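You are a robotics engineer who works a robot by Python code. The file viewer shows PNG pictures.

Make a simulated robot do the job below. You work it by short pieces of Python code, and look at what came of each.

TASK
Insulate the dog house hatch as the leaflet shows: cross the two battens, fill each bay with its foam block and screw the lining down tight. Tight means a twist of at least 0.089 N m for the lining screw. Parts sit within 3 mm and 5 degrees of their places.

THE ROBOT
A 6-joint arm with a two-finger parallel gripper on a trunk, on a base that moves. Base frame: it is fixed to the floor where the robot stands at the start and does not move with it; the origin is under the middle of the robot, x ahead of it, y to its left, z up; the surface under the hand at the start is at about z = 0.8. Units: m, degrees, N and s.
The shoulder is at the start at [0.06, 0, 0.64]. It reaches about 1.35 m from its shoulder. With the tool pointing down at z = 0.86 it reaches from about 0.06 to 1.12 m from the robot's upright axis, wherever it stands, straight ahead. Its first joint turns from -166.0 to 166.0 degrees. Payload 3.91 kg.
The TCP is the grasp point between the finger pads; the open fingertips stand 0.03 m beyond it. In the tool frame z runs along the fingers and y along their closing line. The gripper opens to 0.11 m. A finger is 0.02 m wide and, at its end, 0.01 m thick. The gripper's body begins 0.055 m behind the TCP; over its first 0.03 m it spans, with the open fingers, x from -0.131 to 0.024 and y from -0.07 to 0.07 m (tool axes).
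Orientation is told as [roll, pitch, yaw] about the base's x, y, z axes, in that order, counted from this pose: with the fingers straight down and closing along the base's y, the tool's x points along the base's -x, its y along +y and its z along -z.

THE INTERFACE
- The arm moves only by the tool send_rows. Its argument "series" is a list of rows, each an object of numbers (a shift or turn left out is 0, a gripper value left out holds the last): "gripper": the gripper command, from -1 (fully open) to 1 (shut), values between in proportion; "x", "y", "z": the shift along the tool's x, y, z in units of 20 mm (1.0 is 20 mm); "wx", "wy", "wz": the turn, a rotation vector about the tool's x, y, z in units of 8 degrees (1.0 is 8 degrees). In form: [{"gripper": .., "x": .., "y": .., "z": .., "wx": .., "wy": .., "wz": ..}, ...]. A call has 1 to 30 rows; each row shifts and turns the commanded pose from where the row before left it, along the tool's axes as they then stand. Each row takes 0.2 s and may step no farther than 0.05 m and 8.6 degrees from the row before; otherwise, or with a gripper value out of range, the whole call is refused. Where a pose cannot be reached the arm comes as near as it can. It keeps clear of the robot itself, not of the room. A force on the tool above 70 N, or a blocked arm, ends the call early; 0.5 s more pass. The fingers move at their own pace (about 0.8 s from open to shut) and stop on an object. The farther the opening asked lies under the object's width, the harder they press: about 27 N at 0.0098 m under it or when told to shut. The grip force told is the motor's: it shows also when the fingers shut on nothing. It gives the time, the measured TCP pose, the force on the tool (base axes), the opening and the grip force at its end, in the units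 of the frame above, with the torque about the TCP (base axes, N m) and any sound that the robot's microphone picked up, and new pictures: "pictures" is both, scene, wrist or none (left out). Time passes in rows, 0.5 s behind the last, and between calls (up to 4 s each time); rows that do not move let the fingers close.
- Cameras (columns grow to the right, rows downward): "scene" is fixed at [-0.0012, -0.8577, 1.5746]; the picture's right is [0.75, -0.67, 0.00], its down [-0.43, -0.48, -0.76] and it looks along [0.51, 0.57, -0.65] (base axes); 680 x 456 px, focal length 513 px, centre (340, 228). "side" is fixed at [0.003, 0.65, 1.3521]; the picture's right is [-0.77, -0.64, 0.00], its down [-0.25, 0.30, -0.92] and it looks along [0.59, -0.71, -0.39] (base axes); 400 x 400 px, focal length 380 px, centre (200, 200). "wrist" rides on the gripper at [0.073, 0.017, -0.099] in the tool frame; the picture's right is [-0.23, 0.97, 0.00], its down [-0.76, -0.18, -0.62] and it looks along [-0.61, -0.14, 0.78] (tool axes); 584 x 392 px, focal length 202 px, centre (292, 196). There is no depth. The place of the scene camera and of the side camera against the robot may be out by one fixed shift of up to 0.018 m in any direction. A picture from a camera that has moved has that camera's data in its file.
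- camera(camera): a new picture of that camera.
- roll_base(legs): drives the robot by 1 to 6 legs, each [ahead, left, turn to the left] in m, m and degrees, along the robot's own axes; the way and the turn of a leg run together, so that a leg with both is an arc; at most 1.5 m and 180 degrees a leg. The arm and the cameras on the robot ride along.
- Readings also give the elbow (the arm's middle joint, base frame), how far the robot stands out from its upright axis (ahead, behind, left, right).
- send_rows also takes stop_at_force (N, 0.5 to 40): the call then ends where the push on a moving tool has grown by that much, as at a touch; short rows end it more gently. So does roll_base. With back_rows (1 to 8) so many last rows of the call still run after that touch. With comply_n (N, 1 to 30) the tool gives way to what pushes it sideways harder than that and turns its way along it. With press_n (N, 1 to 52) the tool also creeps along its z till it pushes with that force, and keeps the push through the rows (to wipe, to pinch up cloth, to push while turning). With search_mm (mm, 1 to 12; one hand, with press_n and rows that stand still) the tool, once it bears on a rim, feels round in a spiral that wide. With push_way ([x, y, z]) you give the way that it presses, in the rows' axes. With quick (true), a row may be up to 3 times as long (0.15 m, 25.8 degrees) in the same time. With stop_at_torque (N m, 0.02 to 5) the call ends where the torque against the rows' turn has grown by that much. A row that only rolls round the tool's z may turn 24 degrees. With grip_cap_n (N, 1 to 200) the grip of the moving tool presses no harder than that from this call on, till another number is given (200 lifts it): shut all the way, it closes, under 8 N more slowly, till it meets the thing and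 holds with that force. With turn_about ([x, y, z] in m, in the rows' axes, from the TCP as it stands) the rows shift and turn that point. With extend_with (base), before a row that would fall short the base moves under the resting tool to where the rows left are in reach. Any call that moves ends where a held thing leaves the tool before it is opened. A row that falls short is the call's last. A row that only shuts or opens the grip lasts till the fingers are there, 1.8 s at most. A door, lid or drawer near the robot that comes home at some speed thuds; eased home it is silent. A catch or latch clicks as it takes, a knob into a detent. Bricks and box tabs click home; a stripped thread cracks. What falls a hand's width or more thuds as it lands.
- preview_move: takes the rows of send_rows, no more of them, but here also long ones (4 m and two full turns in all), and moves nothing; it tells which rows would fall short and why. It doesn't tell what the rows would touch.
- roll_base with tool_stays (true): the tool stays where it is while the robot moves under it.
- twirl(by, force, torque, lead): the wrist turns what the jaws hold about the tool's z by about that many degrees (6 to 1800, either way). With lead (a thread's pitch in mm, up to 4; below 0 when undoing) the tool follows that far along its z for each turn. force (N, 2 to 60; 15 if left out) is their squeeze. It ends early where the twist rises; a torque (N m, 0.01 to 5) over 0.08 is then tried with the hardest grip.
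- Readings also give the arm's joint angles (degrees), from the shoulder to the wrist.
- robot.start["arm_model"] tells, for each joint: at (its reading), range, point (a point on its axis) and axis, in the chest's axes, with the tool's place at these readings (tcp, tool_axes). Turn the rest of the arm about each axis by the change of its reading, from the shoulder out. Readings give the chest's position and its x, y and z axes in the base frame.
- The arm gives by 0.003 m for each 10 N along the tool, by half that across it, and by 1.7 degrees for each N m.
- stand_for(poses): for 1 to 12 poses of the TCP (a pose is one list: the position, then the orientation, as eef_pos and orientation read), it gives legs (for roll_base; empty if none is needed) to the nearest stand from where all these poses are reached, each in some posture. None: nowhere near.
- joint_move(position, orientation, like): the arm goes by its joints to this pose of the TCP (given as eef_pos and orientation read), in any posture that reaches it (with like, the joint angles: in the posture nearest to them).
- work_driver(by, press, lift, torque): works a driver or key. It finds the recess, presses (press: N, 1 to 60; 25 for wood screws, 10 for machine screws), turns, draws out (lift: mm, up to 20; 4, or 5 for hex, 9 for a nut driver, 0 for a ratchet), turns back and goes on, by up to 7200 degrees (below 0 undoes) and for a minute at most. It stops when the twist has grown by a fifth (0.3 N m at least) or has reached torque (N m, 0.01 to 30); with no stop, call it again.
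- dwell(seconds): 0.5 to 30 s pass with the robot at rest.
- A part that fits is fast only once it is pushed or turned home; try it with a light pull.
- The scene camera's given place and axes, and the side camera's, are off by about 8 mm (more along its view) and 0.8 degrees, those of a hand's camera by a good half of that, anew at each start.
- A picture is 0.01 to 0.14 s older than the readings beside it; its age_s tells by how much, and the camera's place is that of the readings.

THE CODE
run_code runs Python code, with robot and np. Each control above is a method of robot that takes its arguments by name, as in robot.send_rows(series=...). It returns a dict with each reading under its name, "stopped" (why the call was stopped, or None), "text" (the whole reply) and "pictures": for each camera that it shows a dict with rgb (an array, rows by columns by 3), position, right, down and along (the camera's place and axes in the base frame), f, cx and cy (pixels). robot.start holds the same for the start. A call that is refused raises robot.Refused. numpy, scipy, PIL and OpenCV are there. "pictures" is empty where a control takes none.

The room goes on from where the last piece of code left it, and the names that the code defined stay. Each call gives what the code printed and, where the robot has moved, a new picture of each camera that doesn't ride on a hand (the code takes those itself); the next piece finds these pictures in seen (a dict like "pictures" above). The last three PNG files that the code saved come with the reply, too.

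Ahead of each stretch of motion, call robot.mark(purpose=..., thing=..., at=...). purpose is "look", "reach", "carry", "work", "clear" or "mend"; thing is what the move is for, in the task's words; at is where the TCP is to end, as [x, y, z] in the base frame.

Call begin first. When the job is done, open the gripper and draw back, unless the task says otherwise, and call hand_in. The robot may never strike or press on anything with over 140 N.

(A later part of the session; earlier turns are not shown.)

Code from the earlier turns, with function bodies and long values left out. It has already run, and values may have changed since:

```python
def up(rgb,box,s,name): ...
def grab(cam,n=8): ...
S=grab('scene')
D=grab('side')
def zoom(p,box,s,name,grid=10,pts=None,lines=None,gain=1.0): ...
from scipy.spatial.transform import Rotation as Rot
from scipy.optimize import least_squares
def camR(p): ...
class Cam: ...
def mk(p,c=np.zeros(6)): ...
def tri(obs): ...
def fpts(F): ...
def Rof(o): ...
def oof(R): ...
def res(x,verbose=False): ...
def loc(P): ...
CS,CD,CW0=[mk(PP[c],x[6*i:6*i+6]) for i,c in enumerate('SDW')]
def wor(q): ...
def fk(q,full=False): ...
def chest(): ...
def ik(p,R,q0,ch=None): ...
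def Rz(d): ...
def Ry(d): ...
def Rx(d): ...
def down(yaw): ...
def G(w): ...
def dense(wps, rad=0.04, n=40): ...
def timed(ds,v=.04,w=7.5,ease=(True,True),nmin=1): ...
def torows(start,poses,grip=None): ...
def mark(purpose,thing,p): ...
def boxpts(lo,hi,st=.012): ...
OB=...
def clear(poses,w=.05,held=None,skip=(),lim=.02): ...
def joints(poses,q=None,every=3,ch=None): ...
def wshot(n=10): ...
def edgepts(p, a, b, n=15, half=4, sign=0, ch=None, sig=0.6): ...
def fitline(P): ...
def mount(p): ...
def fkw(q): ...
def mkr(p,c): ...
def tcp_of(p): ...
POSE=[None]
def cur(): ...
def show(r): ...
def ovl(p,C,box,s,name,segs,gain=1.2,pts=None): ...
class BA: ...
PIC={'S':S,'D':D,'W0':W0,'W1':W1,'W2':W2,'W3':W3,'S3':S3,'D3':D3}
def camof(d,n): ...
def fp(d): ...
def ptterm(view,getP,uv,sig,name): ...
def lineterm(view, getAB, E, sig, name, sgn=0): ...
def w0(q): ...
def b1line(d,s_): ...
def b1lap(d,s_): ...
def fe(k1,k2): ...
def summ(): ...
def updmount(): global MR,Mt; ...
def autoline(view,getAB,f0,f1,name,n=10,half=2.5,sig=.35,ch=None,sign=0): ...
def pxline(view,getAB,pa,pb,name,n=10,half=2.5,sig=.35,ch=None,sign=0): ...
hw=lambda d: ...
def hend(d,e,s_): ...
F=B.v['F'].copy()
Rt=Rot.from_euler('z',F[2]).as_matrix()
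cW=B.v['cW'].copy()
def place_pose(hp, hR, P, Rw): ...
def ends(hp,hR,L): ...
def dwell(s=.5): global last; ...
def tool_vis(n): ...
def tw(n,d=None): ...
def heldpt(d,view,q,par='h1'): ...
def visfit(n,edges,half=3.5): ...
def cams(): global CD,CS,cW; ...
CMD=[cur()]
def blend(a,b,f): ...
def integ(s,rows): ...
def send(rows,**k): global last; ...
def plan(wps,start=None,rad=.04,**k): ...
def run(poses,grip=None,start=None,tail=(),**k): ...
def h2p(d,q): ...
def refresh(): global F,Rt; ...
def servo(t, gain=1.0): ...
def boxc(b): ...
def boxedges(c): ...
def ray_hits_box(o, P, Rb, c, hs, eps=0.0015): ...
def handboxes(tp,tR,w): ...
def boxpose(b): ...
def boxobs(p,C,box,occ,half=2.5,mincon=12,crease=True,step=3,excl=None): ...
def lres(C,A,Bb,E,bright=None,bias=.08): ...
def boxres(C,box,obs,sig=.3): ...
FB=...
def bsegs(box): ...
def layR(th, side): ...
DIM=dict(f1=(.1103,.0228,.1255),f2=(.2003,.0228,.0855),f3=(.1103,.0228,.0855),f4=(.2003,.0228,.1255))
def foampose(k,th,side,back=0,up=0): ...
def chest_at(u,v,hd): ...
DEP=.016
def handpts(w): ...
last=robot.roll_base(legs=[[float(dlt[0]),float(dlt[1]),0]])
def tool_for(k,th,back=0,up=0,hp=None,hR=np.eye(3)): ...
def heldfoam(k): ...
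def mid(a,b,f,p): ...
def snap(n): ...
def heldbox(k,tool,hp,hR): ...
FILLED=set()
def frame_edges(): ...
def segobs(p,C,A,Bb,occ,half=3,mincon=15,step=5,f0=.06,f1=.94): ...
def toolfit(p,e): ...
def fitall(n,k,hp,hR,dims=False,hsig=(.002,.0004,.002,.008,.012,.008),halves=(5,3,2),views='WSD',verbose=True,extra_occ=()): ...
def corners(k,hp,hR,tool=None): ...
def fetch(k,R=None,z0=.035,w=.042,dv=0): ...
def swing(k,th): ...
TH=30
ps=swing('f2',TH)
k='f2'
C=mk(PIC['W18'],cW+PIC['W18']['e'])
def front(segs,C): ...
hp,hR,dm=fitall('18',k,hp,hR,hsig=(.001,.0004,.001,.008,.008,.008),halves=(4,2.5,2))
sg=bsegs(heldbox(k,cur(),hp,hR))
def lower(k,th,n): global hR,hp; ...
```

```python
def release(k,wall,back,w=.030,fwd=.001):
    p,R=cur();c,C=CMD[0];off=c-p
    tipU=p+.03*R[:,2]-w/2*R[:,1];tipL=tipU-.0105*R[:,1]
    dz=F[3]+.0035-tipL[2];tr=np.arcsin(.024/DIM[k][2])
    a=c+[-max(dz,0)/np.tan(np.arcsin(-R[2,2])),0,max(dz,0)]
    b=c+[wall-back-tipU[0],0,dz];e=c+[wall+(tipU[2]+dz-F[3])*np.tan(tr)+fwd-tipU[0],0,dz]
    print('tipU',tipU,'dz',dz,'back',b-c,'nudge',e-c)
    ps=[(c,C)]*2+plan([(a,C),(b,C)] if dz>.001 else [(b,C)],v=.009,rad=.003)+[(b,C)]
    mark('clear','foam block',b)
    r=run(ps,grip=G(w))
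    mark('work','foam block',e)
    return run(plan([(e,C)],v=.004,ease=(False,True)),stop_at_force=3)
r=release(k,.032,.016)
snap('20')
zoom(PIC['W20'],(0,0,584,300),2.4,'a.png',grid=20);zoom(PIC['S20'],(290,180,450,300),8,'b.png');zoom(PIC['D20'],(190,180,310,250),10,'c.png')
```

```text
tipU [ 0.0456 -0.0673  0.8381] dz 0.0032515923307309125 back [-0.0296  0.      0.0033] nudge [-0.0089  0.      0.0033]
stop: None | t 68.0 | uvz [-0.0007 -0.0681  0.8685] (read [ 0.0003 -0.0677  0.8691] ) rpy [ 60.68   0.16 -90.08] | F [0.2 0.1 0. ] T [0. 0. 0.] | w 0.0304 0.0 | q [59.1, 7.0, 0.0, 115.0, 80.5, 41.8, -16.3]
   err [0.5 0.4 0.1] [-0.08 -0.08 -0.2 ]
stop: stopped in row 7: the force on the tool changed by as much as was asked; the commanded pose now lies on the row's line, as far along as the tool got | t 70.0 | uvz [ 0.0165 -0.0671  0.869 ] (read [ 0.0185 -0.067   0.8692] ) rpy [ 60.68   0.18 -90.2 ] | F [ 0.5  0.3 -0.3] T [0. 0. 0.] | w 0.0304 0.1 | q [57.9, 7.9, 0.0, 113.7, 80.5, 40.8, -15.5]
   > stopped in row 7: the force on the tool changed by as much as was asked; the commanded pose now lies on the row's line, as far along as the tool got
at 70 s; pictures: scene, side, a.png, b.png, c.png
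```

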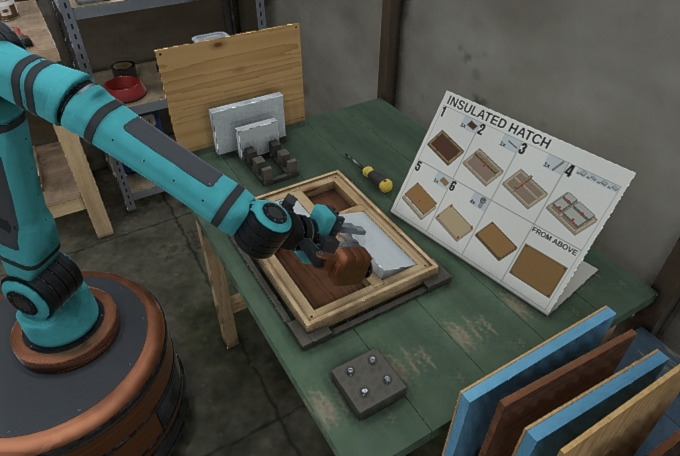

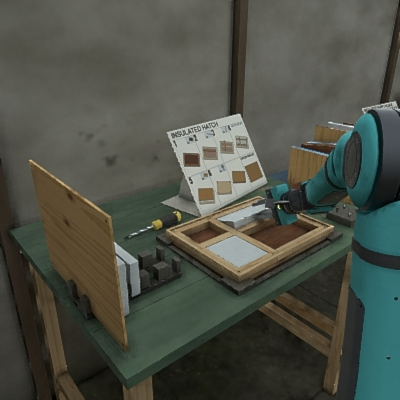

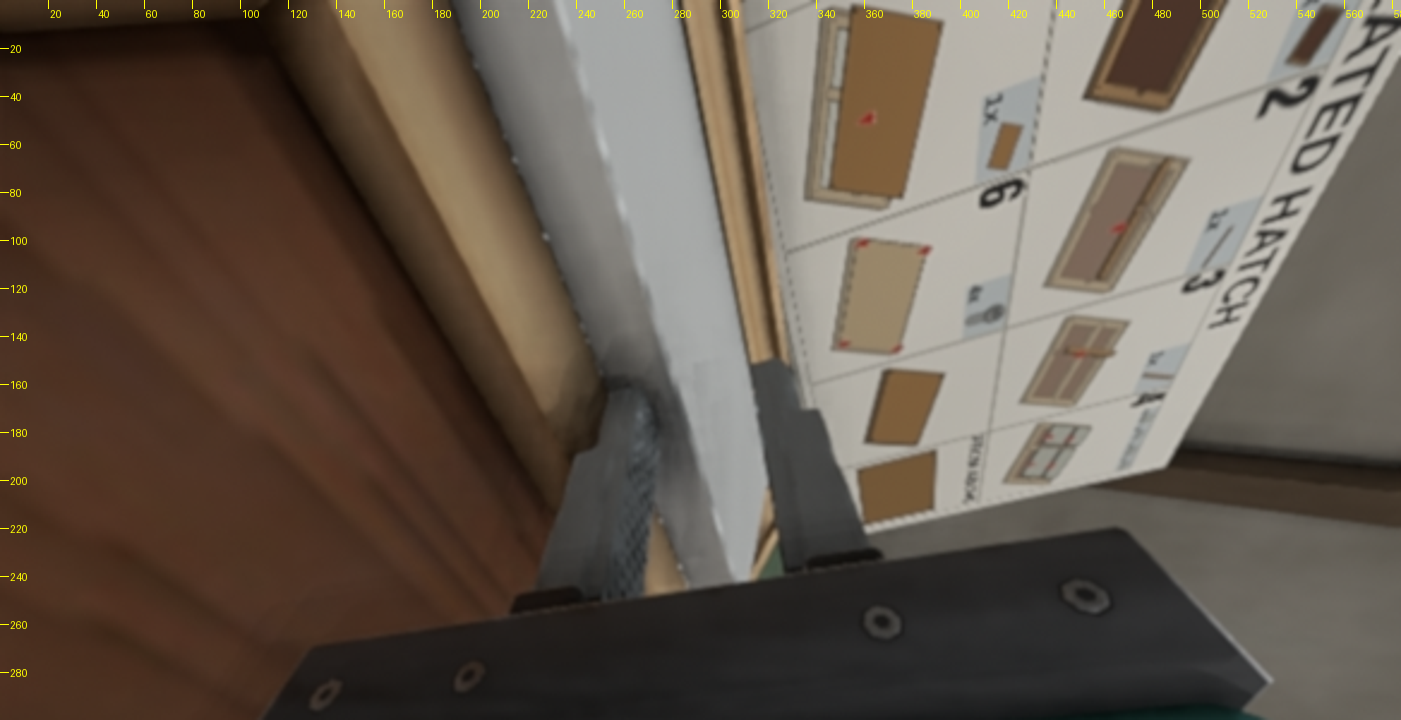

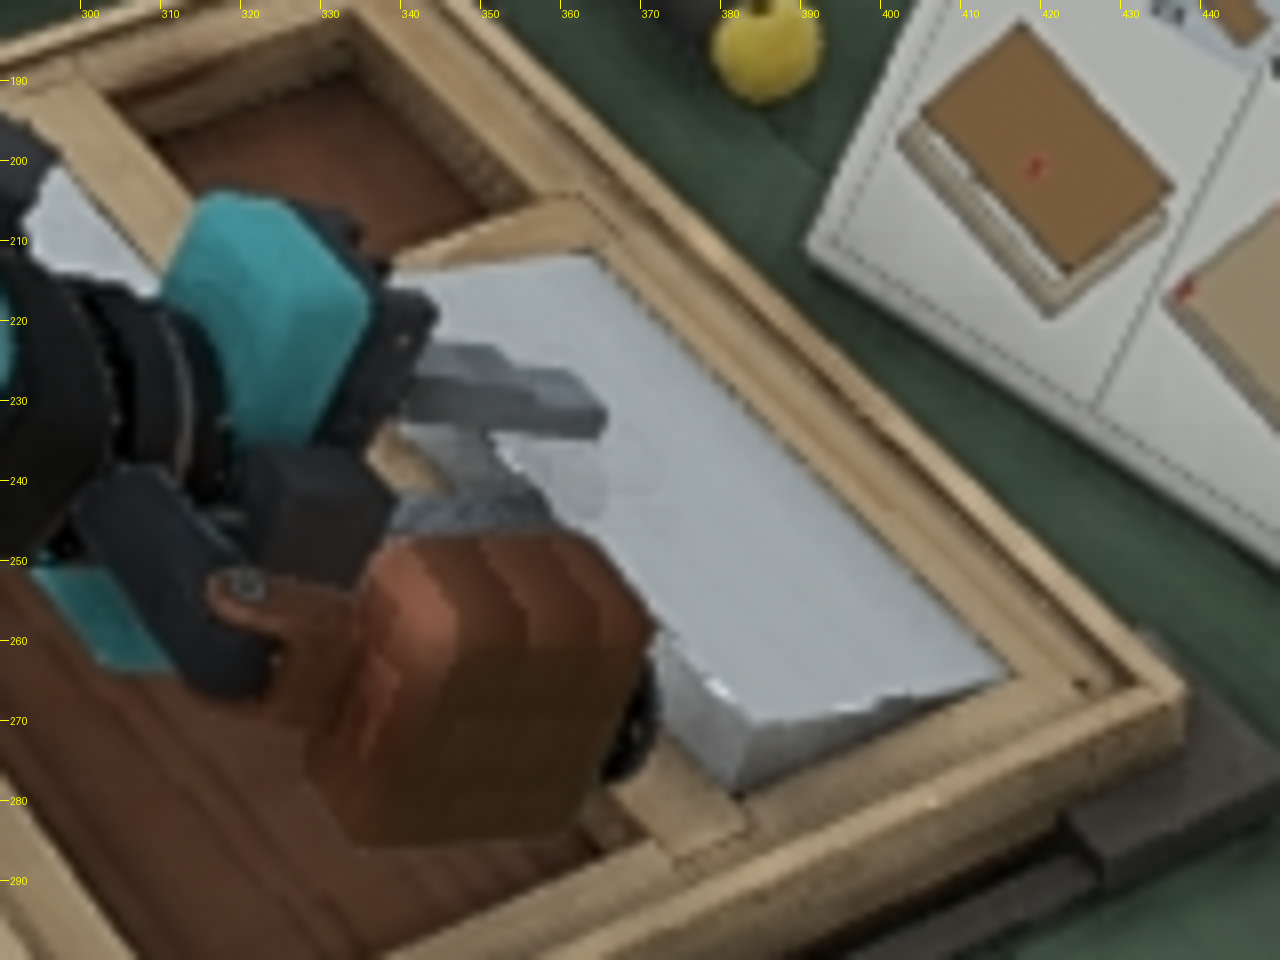

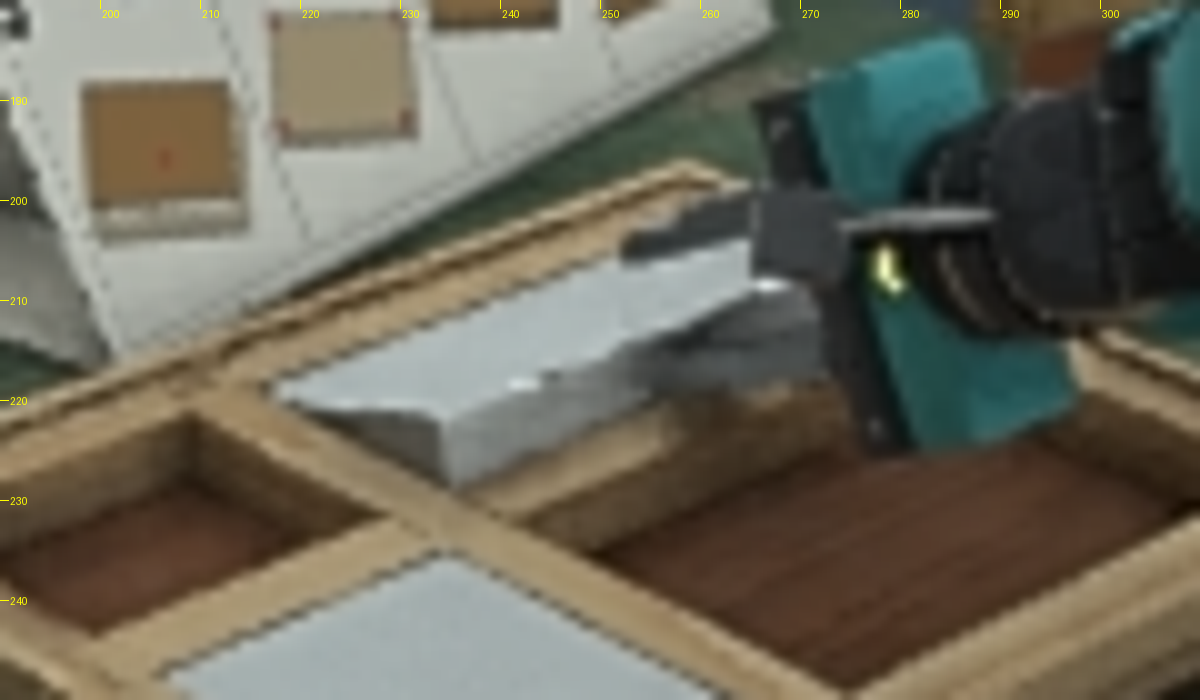

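```python
p,R=CMD[0]
ps=[(p+[a,0,-b],R) for a,b in((.001,0),(.002,.0005),(.003,.001),(.0037,.0018),(.0043,.0026),(.0046,.0033),(.0046,.0033),(.0046,.0033))]
r=run(ps,stop_at_force=18)
snap('21')
zoom(PIC['W21'],(100,0,400,300),3,'a.png',grid=20);zoom(PIC['S21'],(290,180,450,300),8,'b.png');zoom(PIC['D21'],(190,180,310,250),10,'c.png')
```

```text
stop: None | t 71.8 | uvz [ 0.0165 -0.0679  0.8661] (read [ 0.0182 -0.0668  0.8677] ) rpy [ 60.25   0.42 -90.06] | F [-11.1   1.4   3.4] T [0.054 0.315 0.01 ] | w 0.0309 1.7 | q [57.7, 8.2, 0.0, 113.5, 79.9, 40.6, -15.0]
   > mean force: [-10.56, 3.74, 2.27]
   err [-4.6 -0.8  0.4] [0.24 0.43 0.14]
at 72 s; pictures: scene, side, a.png, b.png, c.png
```

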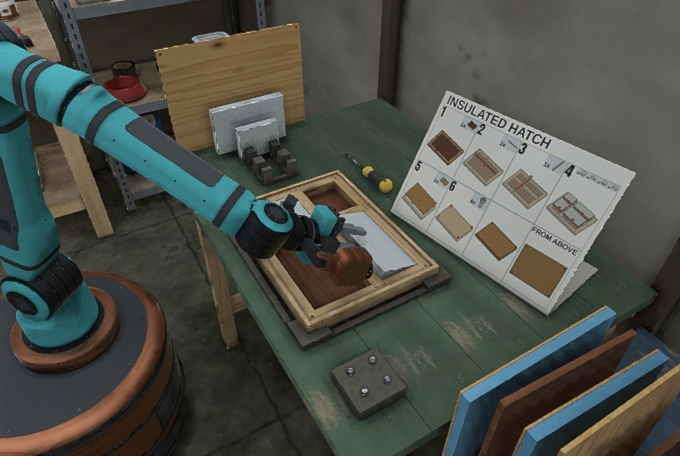

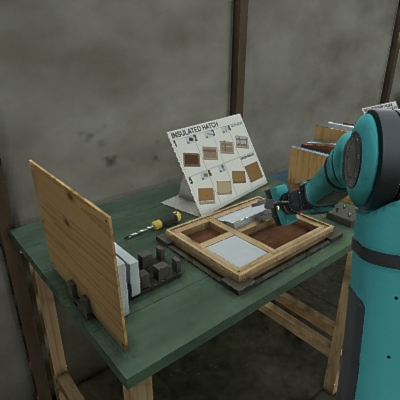

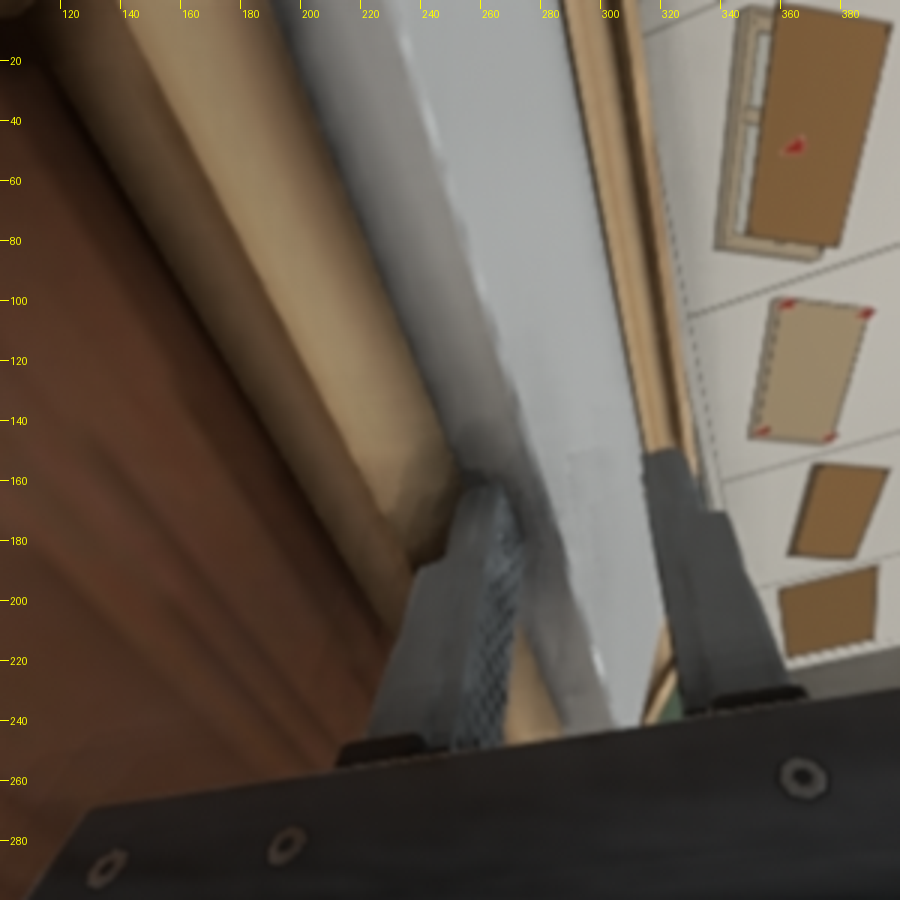

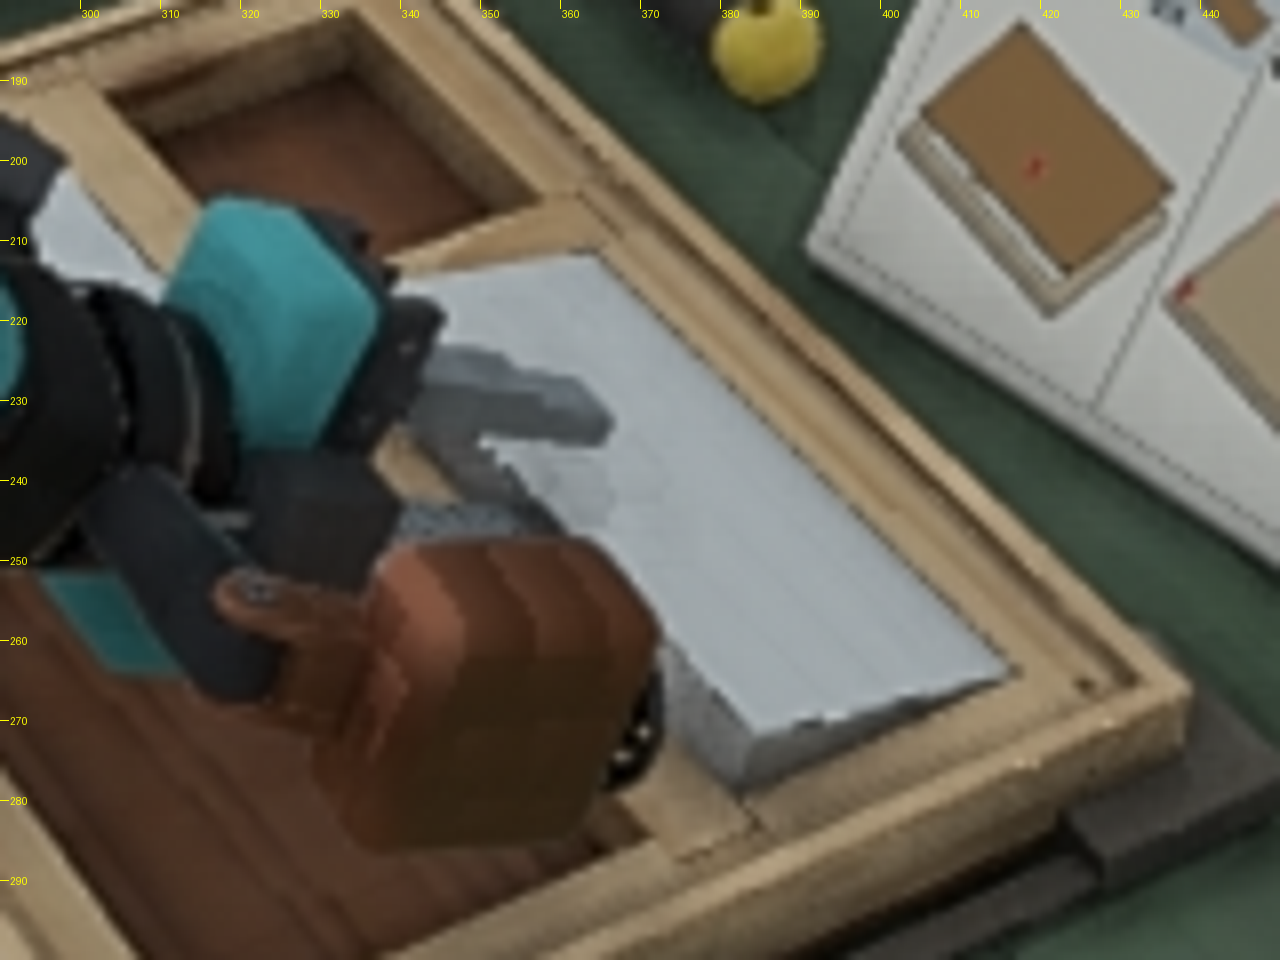

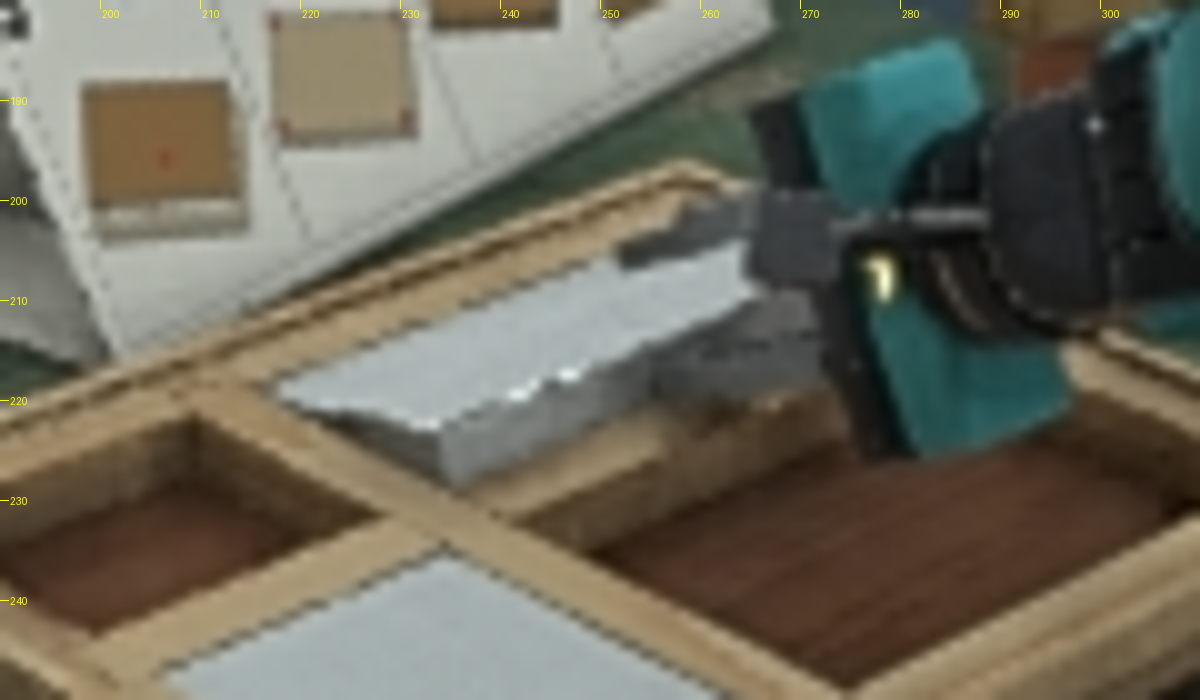

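```python
p,R=CMD[0]
ps=plan([(p+[-.007,0,.001],R),(p+[-.004,0,.026],R)],v=.01,rad=.004)
r=run(ps)
snap('22')
zoom(PIC['W22'],(100,0,400,300),3,'a.png',grid=20);zoom(PIC['S22'],(290,180,450,300),8,'b.png');zoom(PIC['D22'],(190,180,310,250),10,'c.png')
```

```text
stop: None | t 73.3 | uvz [ 0.0172 -0.0685  0.8914] (read [ 0.0179 -0.0678  0.8919] ) rpy [ 60.68   0.17 -90.13] | F [-0.2  0.5  0.4] T [ 0.004  0.031 -0.04 ] | w 0.0304 0.2 | q [57.9, 7.1, 0.0, 112.3, 77.9, 41.2, -12.0]
   err [ 0.  -1.3 -0.3] [-0.    0.    0.07]
at 73 s; pictures: scene, side, a.png, b.png, c.png
```

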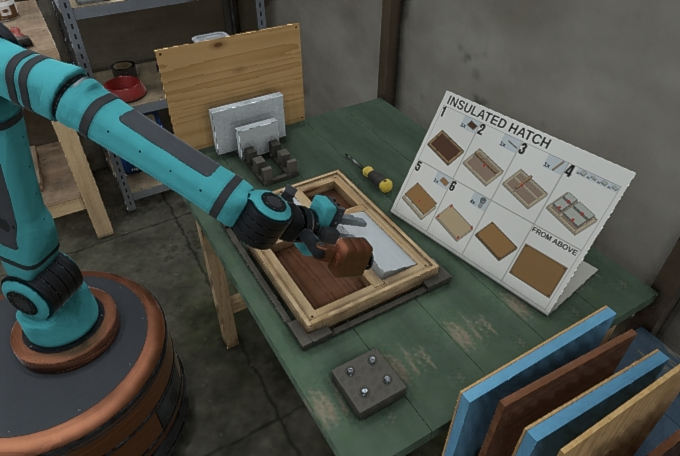

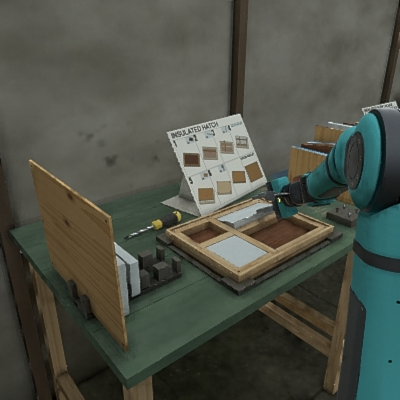

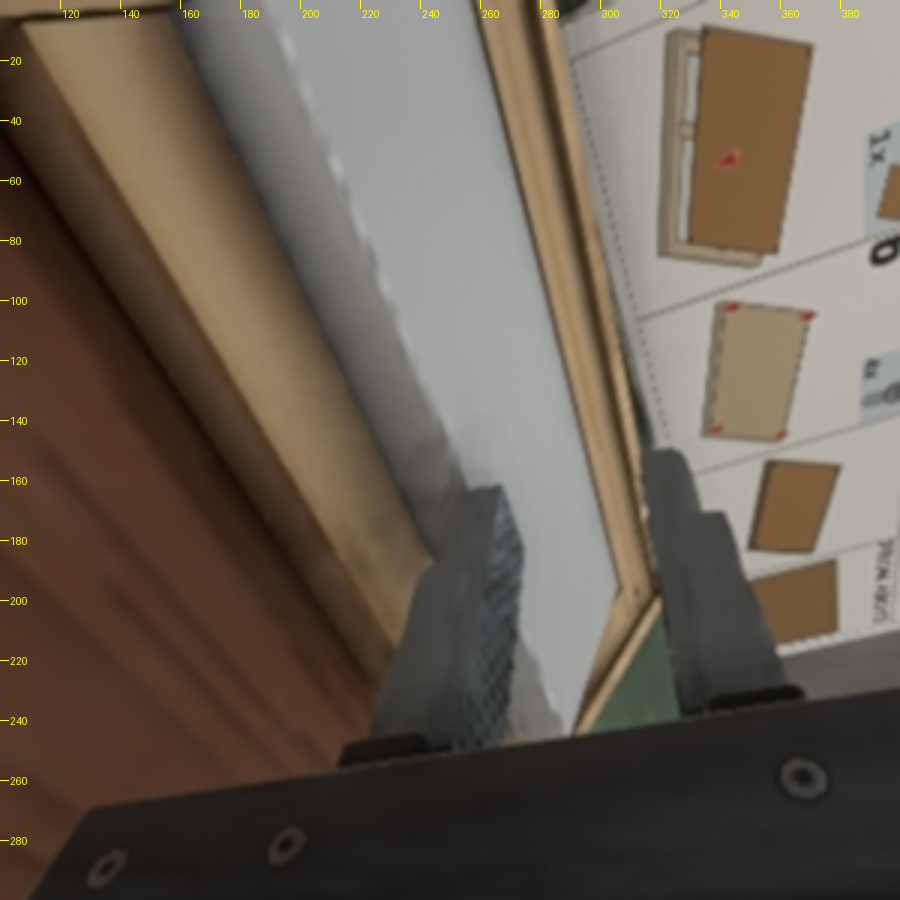

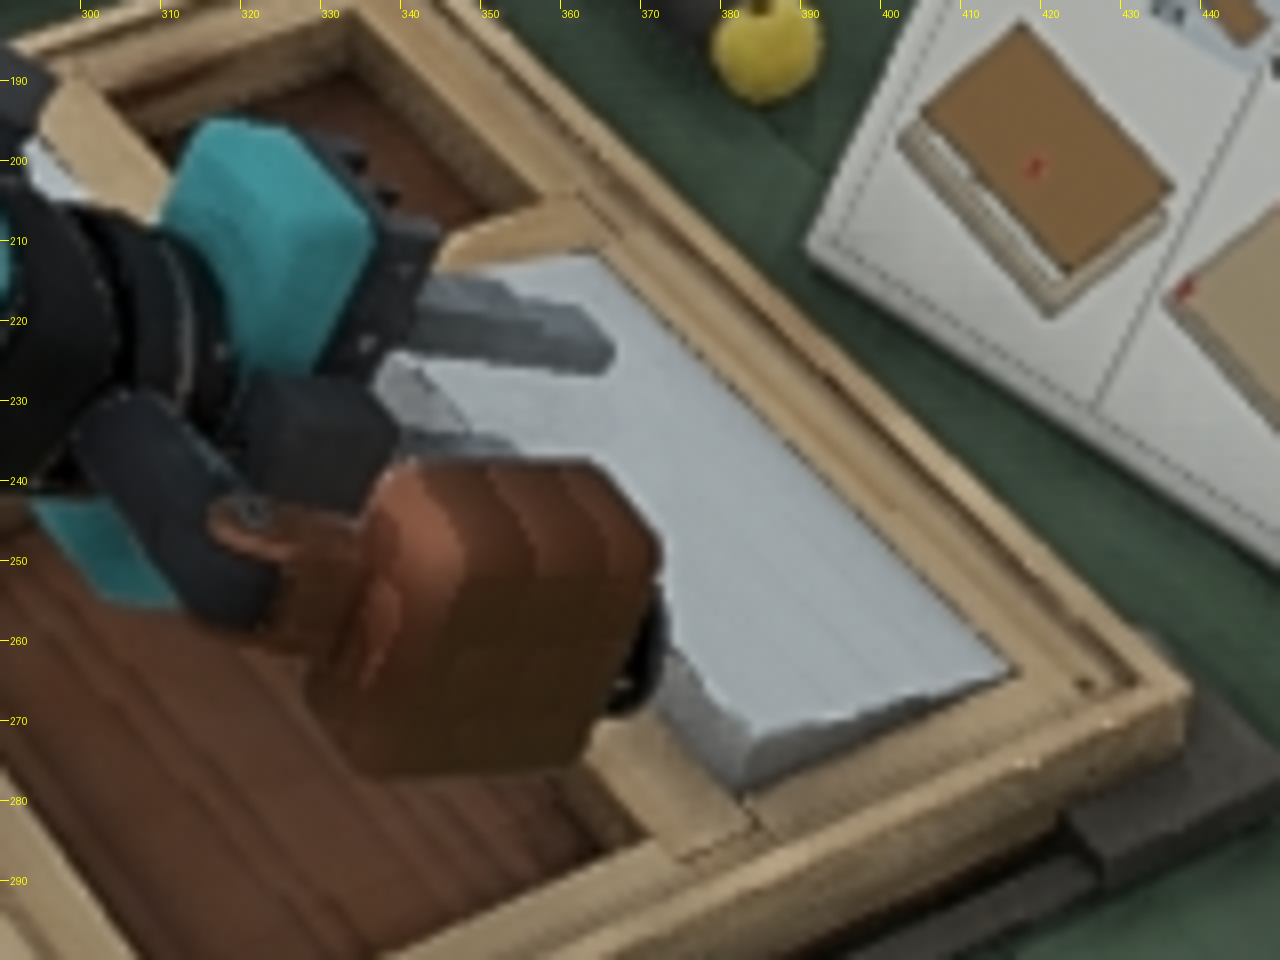

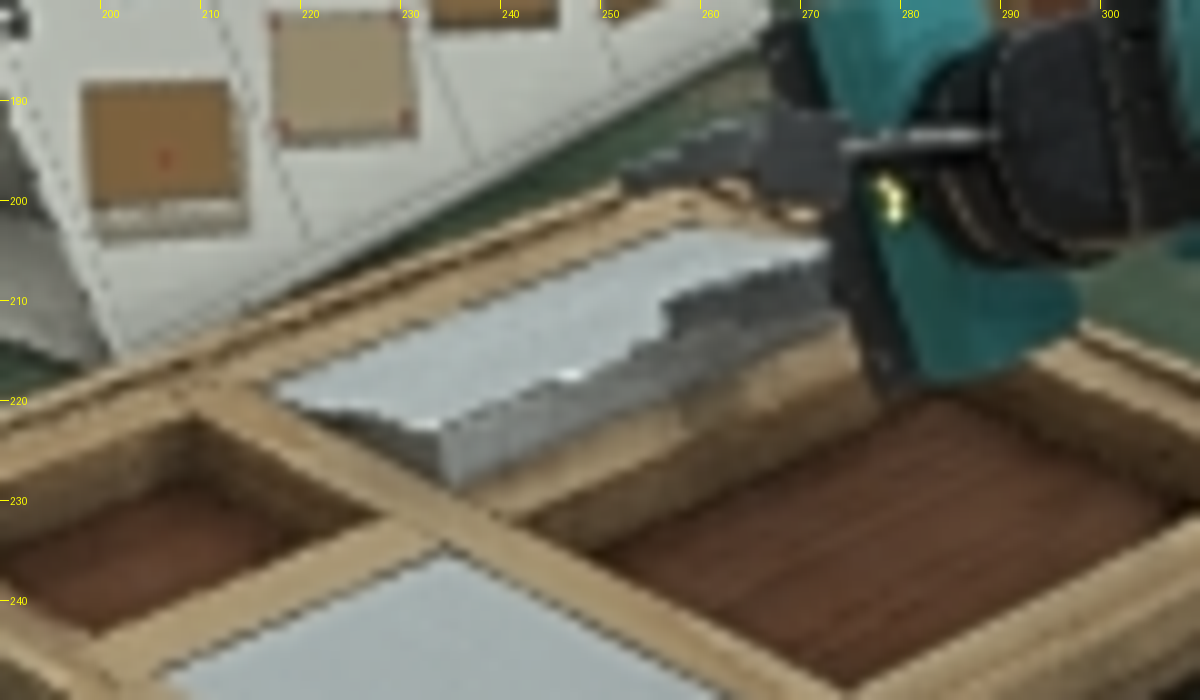

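```python
p,R=CMD[0]
ps=plan([(p+[.014,0,-.003],R),(p+[.012,0,-.0265],R)],v=.005,rad=.004)
mark('work','foam block',ps[-1][0])
r=run(ps,stop_at_force=20)
snap('23')
zoom(PIC['W23'],(100,0,400,300),3,'a.png',grid=20);zoom(PIC['S23'],(290,180,450,300),8,'b.png');zoom(PIC['D23'],(190,180,310,250),10,'c.png')
```

```text
stop: None | t 75.7 | uvz [ 0.0276 -0.0686  0.8647] (read [ 0.03   -0.0662  0.8663] ) rpy [ 60.64   0.2  -90.18] | F [-0.8  1.2  1.6] T [-0.006 -0.021 -0.02 ] | w 0.0301 0.0 | q [57.1, 8.8, 0.0, 113.0, 81.1, 40.0, -15.7]
   err [-1.5 -1.1 -0.4] [ 0.02  0.05 -0.  ]
at 76 s; pictures: scene, side, a.png, b.png, c.png
```

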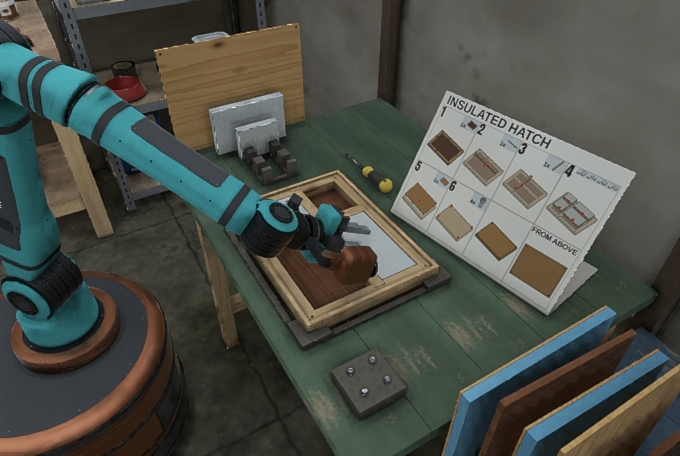

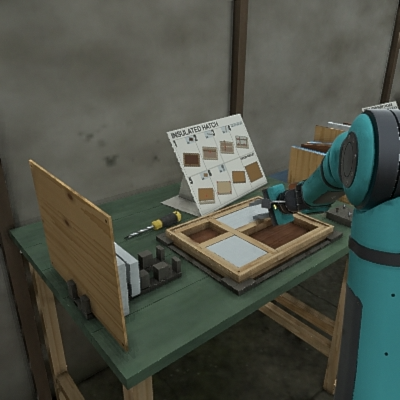

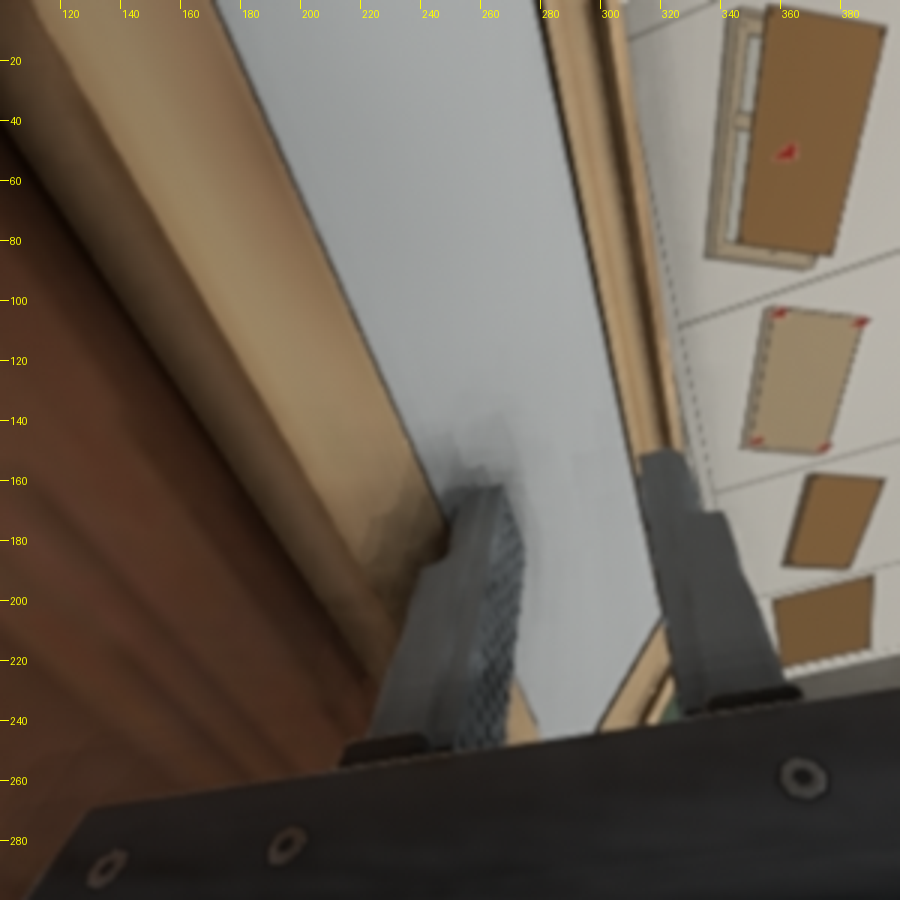

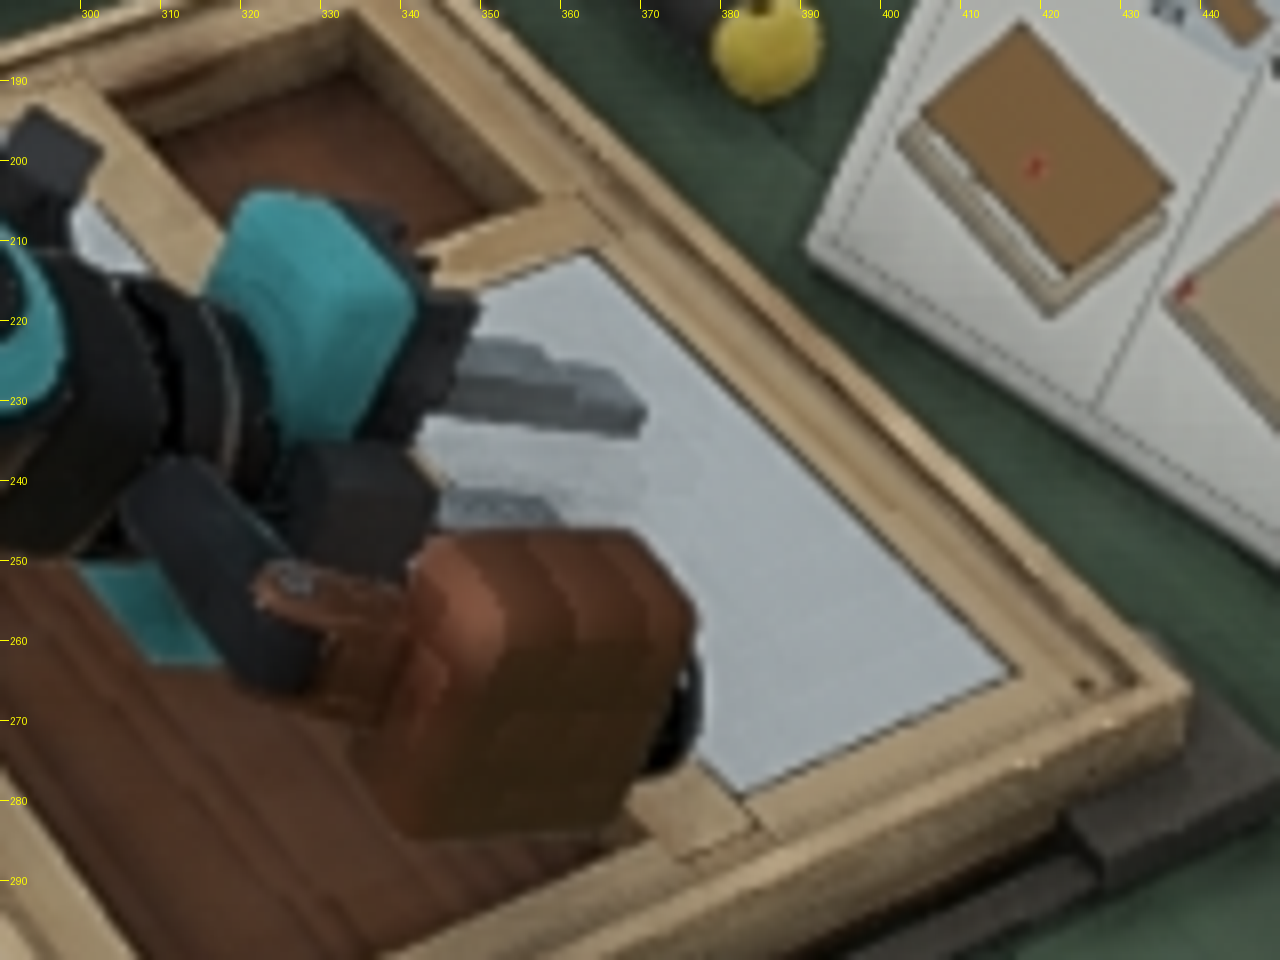

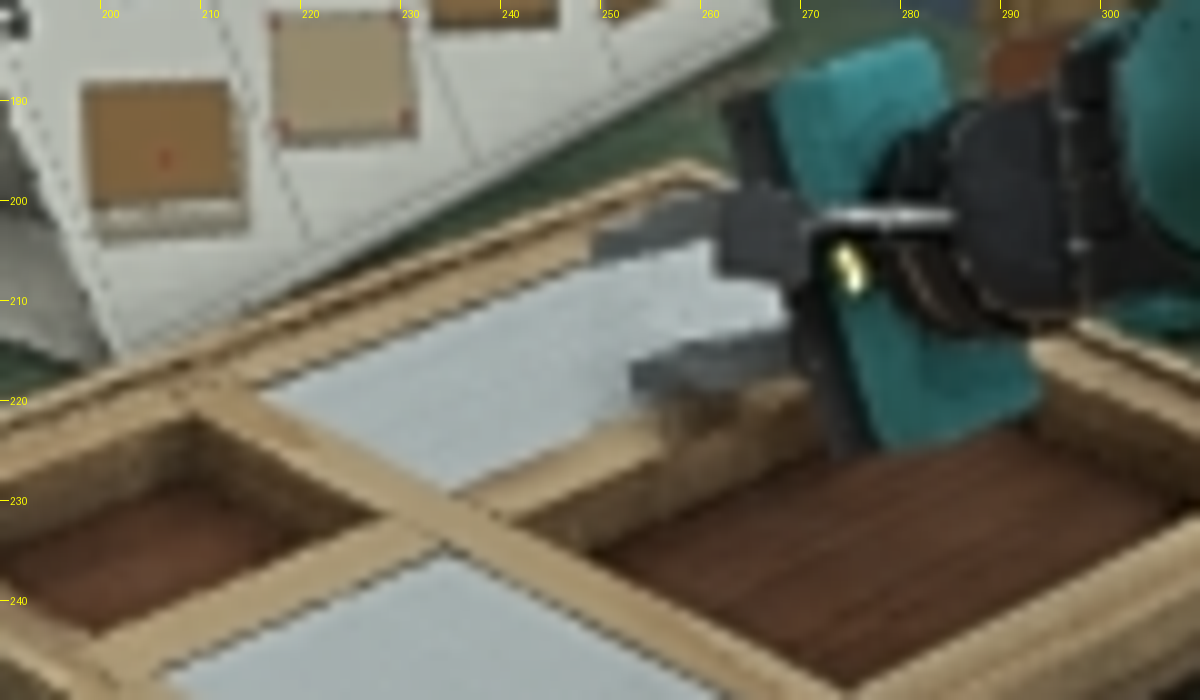

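```python
FILLED.add('f2');OB['in2']=((.032,-.17,.8),(.12,.033,.8285))
k='f3';DIM[k]=(.1104,.0228,.0853)
ps,g=fetch(k)
mark('reach','foam block',g[0])
r=run(ps,grip=lambda i,n:G(.04) if i>1 else None)
r=run(plan([servo(g,.5)],v=.02),tail=[dict(gripper=1.0)],grip_cap_n=14)
def frameshift():
    # how far the frame lies from where it was in the first pictures: same edge finder in old and new pictures
    new={'S':grab('scene',6),'D':grab('side',6)};out=[]
    p,R=cur();occ=handboxes(wor(p),Rt@R,last['gripper_width']);rows=[]
    for v,C,old in(('S',CS,S),('D',CD,D)):
        for A,Bb,tag in [e for e in frame_edges() if e[2][0]=='o']:
            o0=segobs(old,C,A,Bb,[boxpose(FB['f1'])],2,step=3);o1=segobs(new[v],C,A,Bb,occ+[boxpose(FB['f1'])],2,step=3)
            if o0 is None or o1 is None or len(o0[2])<10 or len(o1[2])<10: continue
            rows.append((v+tag,C,A,Bb,o0[2],o1[2]))
    def fit(i):
        def f(x):
            M=lambda P:wor(Rz(np.degrees(x[2]))@loc(P)+[x[0],x[1],0])
            return np.concatenate([lres(r_[1],M(r_[2]),M(r_[3]),r_[5])-np.polyval(np.polyfit(r_[4][:,0],lres(r_[1],r_[2],r_[3],r_[4]),1),r_[5][:,0]) for r_ in rows])/.15
        return least_squares(f,np.zeros(3),loss='cauchy',x_scale=.001)
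    s=fit(1);print([r_[0] for r_ in rows],'shift mm',(s.x[:2]*1000).round(2),'deg',np.degrees(s.x[2]).round(3),np.median(np.abs(s.fun)).round(2));return s.x,new
sh,new=frameshift()
zoom(new['S'],(210,160,460,355),5.5,'a.png')
```

```text
21 rows; near: {('tip', 'bl'): (0.0079, 0), ('tip', 'in2'): (0.0061, 0), ('fing', 'bl'): (0.0147, 0), ('tip', 'f4'): (0.0109, 17), ('tip', 'f3'): (0.0074, 19), ('fing', 'f4'): (0.0054, 18), ('fing', 'f3'): (0.0123, 20)}
max step 7.3
stop: None | t 80.5 | uvz [0.0246 0.4064 0.9468] (read [0.0225 0.406  0.946 ] ) rpy [0.1  0.08 0.24] | F [-1.1  0.3 -0.4] T [0.032 0.047 0.01 ] | w 0.0403 0.0 | q [8.8, 1.1, 0.0, 101.8, 0.1, 77.0, 1.3]
   err [-0.4 -1.2  1. ] [0.1  0.08 0.24]
stop: None | t 82.8 | uvz [0.0221 0.4067 0.9103] (read [0.0231 0.4081 0.9103] ) rpy [0.2  0.24 0.2 ] | F [-0.2  0.2  0.5] T [-0.002  0.01   0.04 ] | w 0.0224 12.0 | q [8.7, 1.7, 0.0, 104.9, 0.1, 73.6, 1.4]
   err [-3.  -1.3 -0.1] [0.24 0.26 0.29]
['So0', 'So1', 'So2', 'So3', 'Do0', 'Do1', 'Do2', 'Do3'] shift mm [ 0.81 -0.22] deg 0.056 0.44
at 83 s; pictures: scene, side, a.png
```

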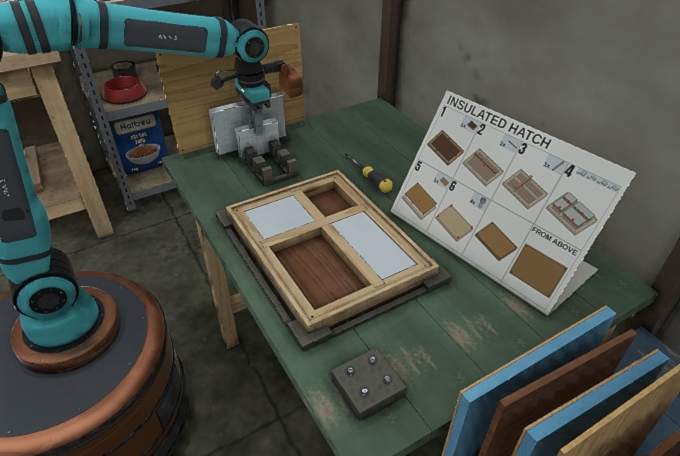

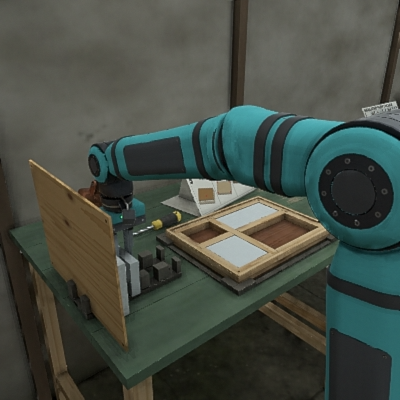

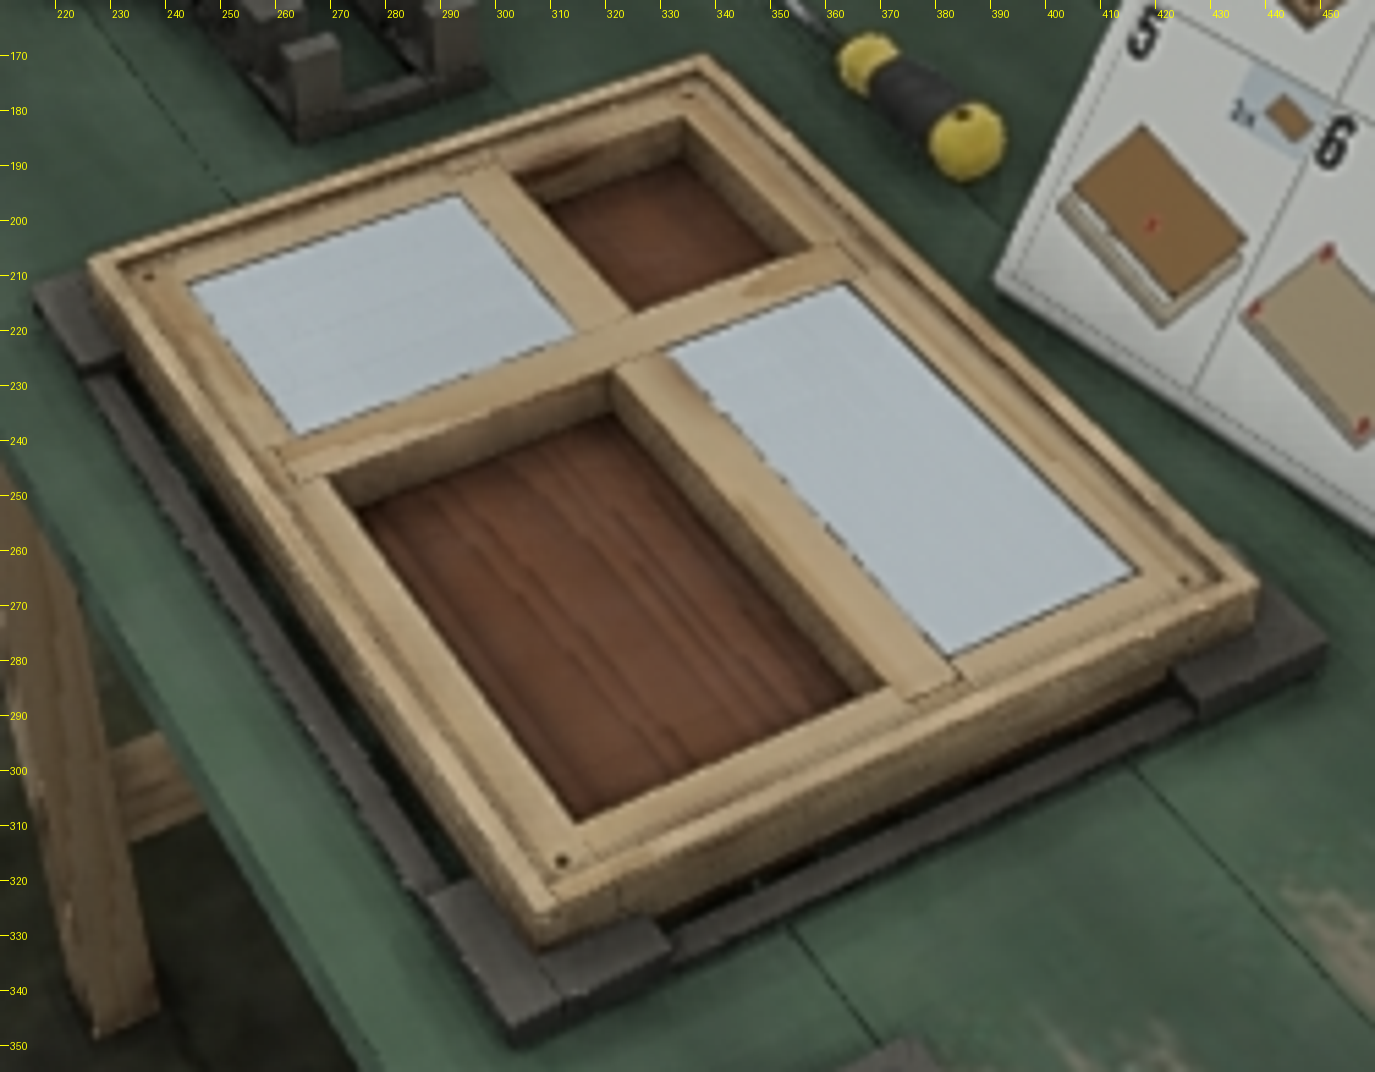

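```python
F00=F.copy();Rt00=Rt.copy()
def setframe(sh):
    global F,Rt
    cw=wor(CMD[0][0]),Rt@CMD[0][1];pw=wor(POSE[0][0]),Rt@POSE[0][1];fb={k:wor(b[:3]) for k,b in FB.items()};y0=F[2]
    F=F00.copy();F[:2]+=(Rt00@[sh[0],sh[1],0])[:2];F[2]+=sh[2];Rt=Rot.from_euler('z',F[2]).as_matrix()
    CMD[0]=(loc(cw[0]),Rt.T@cw[1]);POSE[0]=(loc(pw[0]),Rt.T@pw[1])
    for k in FB: FB[k][:3]=list(loc(fb[k]));FB[k][6]-=F[2]-y0
setframe(sh)
hx=-(FB[k][0]-(cur()[0][0]+loc(last['eef_pos'])[0])/2);print('hx',hx)
OB.pop('f3');TH=30
hp=np.array([hx,0,DIM[k][2]/2-DEP+.03]);hR=np.eye(3)
def swing(k,th,lift=.072):
    p,R=CMD[0];hov=tool_for(k,th,.004,.036,hp,hR);a=(p+[0,0,lift],R)
    ps=plan([a,mid(a,hov,.3,(.0,p[1]-.08,max(p[2]+.075,1.0))),mid(a,hov,.92,hov[0]+[0,.01,.045]),hov],rad=.028)
    clear(ps,.023,heldfoam(k));joints(ps,every=0);return ps
ps=swing(k,TH)
mark('carry','foam block',tool_for(k,TH)[0])
r=run(ps)
snap('24')
hp,hR,dm=fitall('24',k,hp,hR,hsig=(.001,.0004,.001,.008,.008,.008),halves=(4,2.5,2));print(cur()[0],oof(cur()[1]));corners(k,hp,hR)
sg=bsegs(heldbox(k,cur(),hp,hR));C=mk(PIC['W24'],cW+PIC['W24']['e'])
ovl(PIC['W24'],C,(0,0,584,300),2.4,'a.png',front(sg+[e[:2] for e in frame_edges()],C),1.0);ovl(PIC['S24'],CS,(250,130,400,250),8,'b.png',sg,1.0)
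```

```text
hx -0.002366079536152508
18 rows; near: {('fing', 'f4'): (0.0147, 0), ('held', 'rack'): (0.0135, 0), ('held', 'post2'): (0.0014, 0), ('held', 'post3'): (0.0017, 0), ('held', 'wL'): (0.007, 17), ('held', 'wF'): (0.0195, 17), ('held', 'bs'): (0.0125, 17)}
max step 9.7
stop: None | t 87.6 | uvz [0.0217 0.1158 0.9007] (read [0.0245 0.1167 0.9014] ) rpy [ 59.76  -0.01 -89.63] | F [-0.2  0.3  0.4] T [0.028 0.015 0.   ] | w 0.0224 12.3 | q [43.1, -3.8, 0.0, 123.2, 80.3, 28.8, -7.1]
   err [-2.6  0.1  0.4] [-0.02  0.24  0.37]
frame edges [('f32', 15, -0.1), ('f33', 16, 0.2), ('o2', 46, 0.1), ('r2', 47, -0.1)]
box rms [0.6, 0.68, 0.91] e [ 0.0003 -0.001   0.0012 -0.0007 -0.0005  0.0055] h [ 0.0007  0.0001 -0.0003 -0.0048 -0.0012  0.008 ] dims [0.1104 0.0228 0.0853] [0. 0. 0.]
[0.0231 0.1157 0.9002] [ 59.9256   0.1734 -89.8248]
far-top [array([0.1146, 0.0591, 0.8602]), array([0.1148, 0.1695, 0.8612])]
far-bot [array([0.1032, 0.0593, 0.8404]), array([0.1035, 0.1697, 0.8414])]
near-bot [array([0.0292, 0.0591, 0.8828]), array([0.0294, 0.1695, 0.8838])]
at 88 s; pictures: scene, side, a.png, b.png
```

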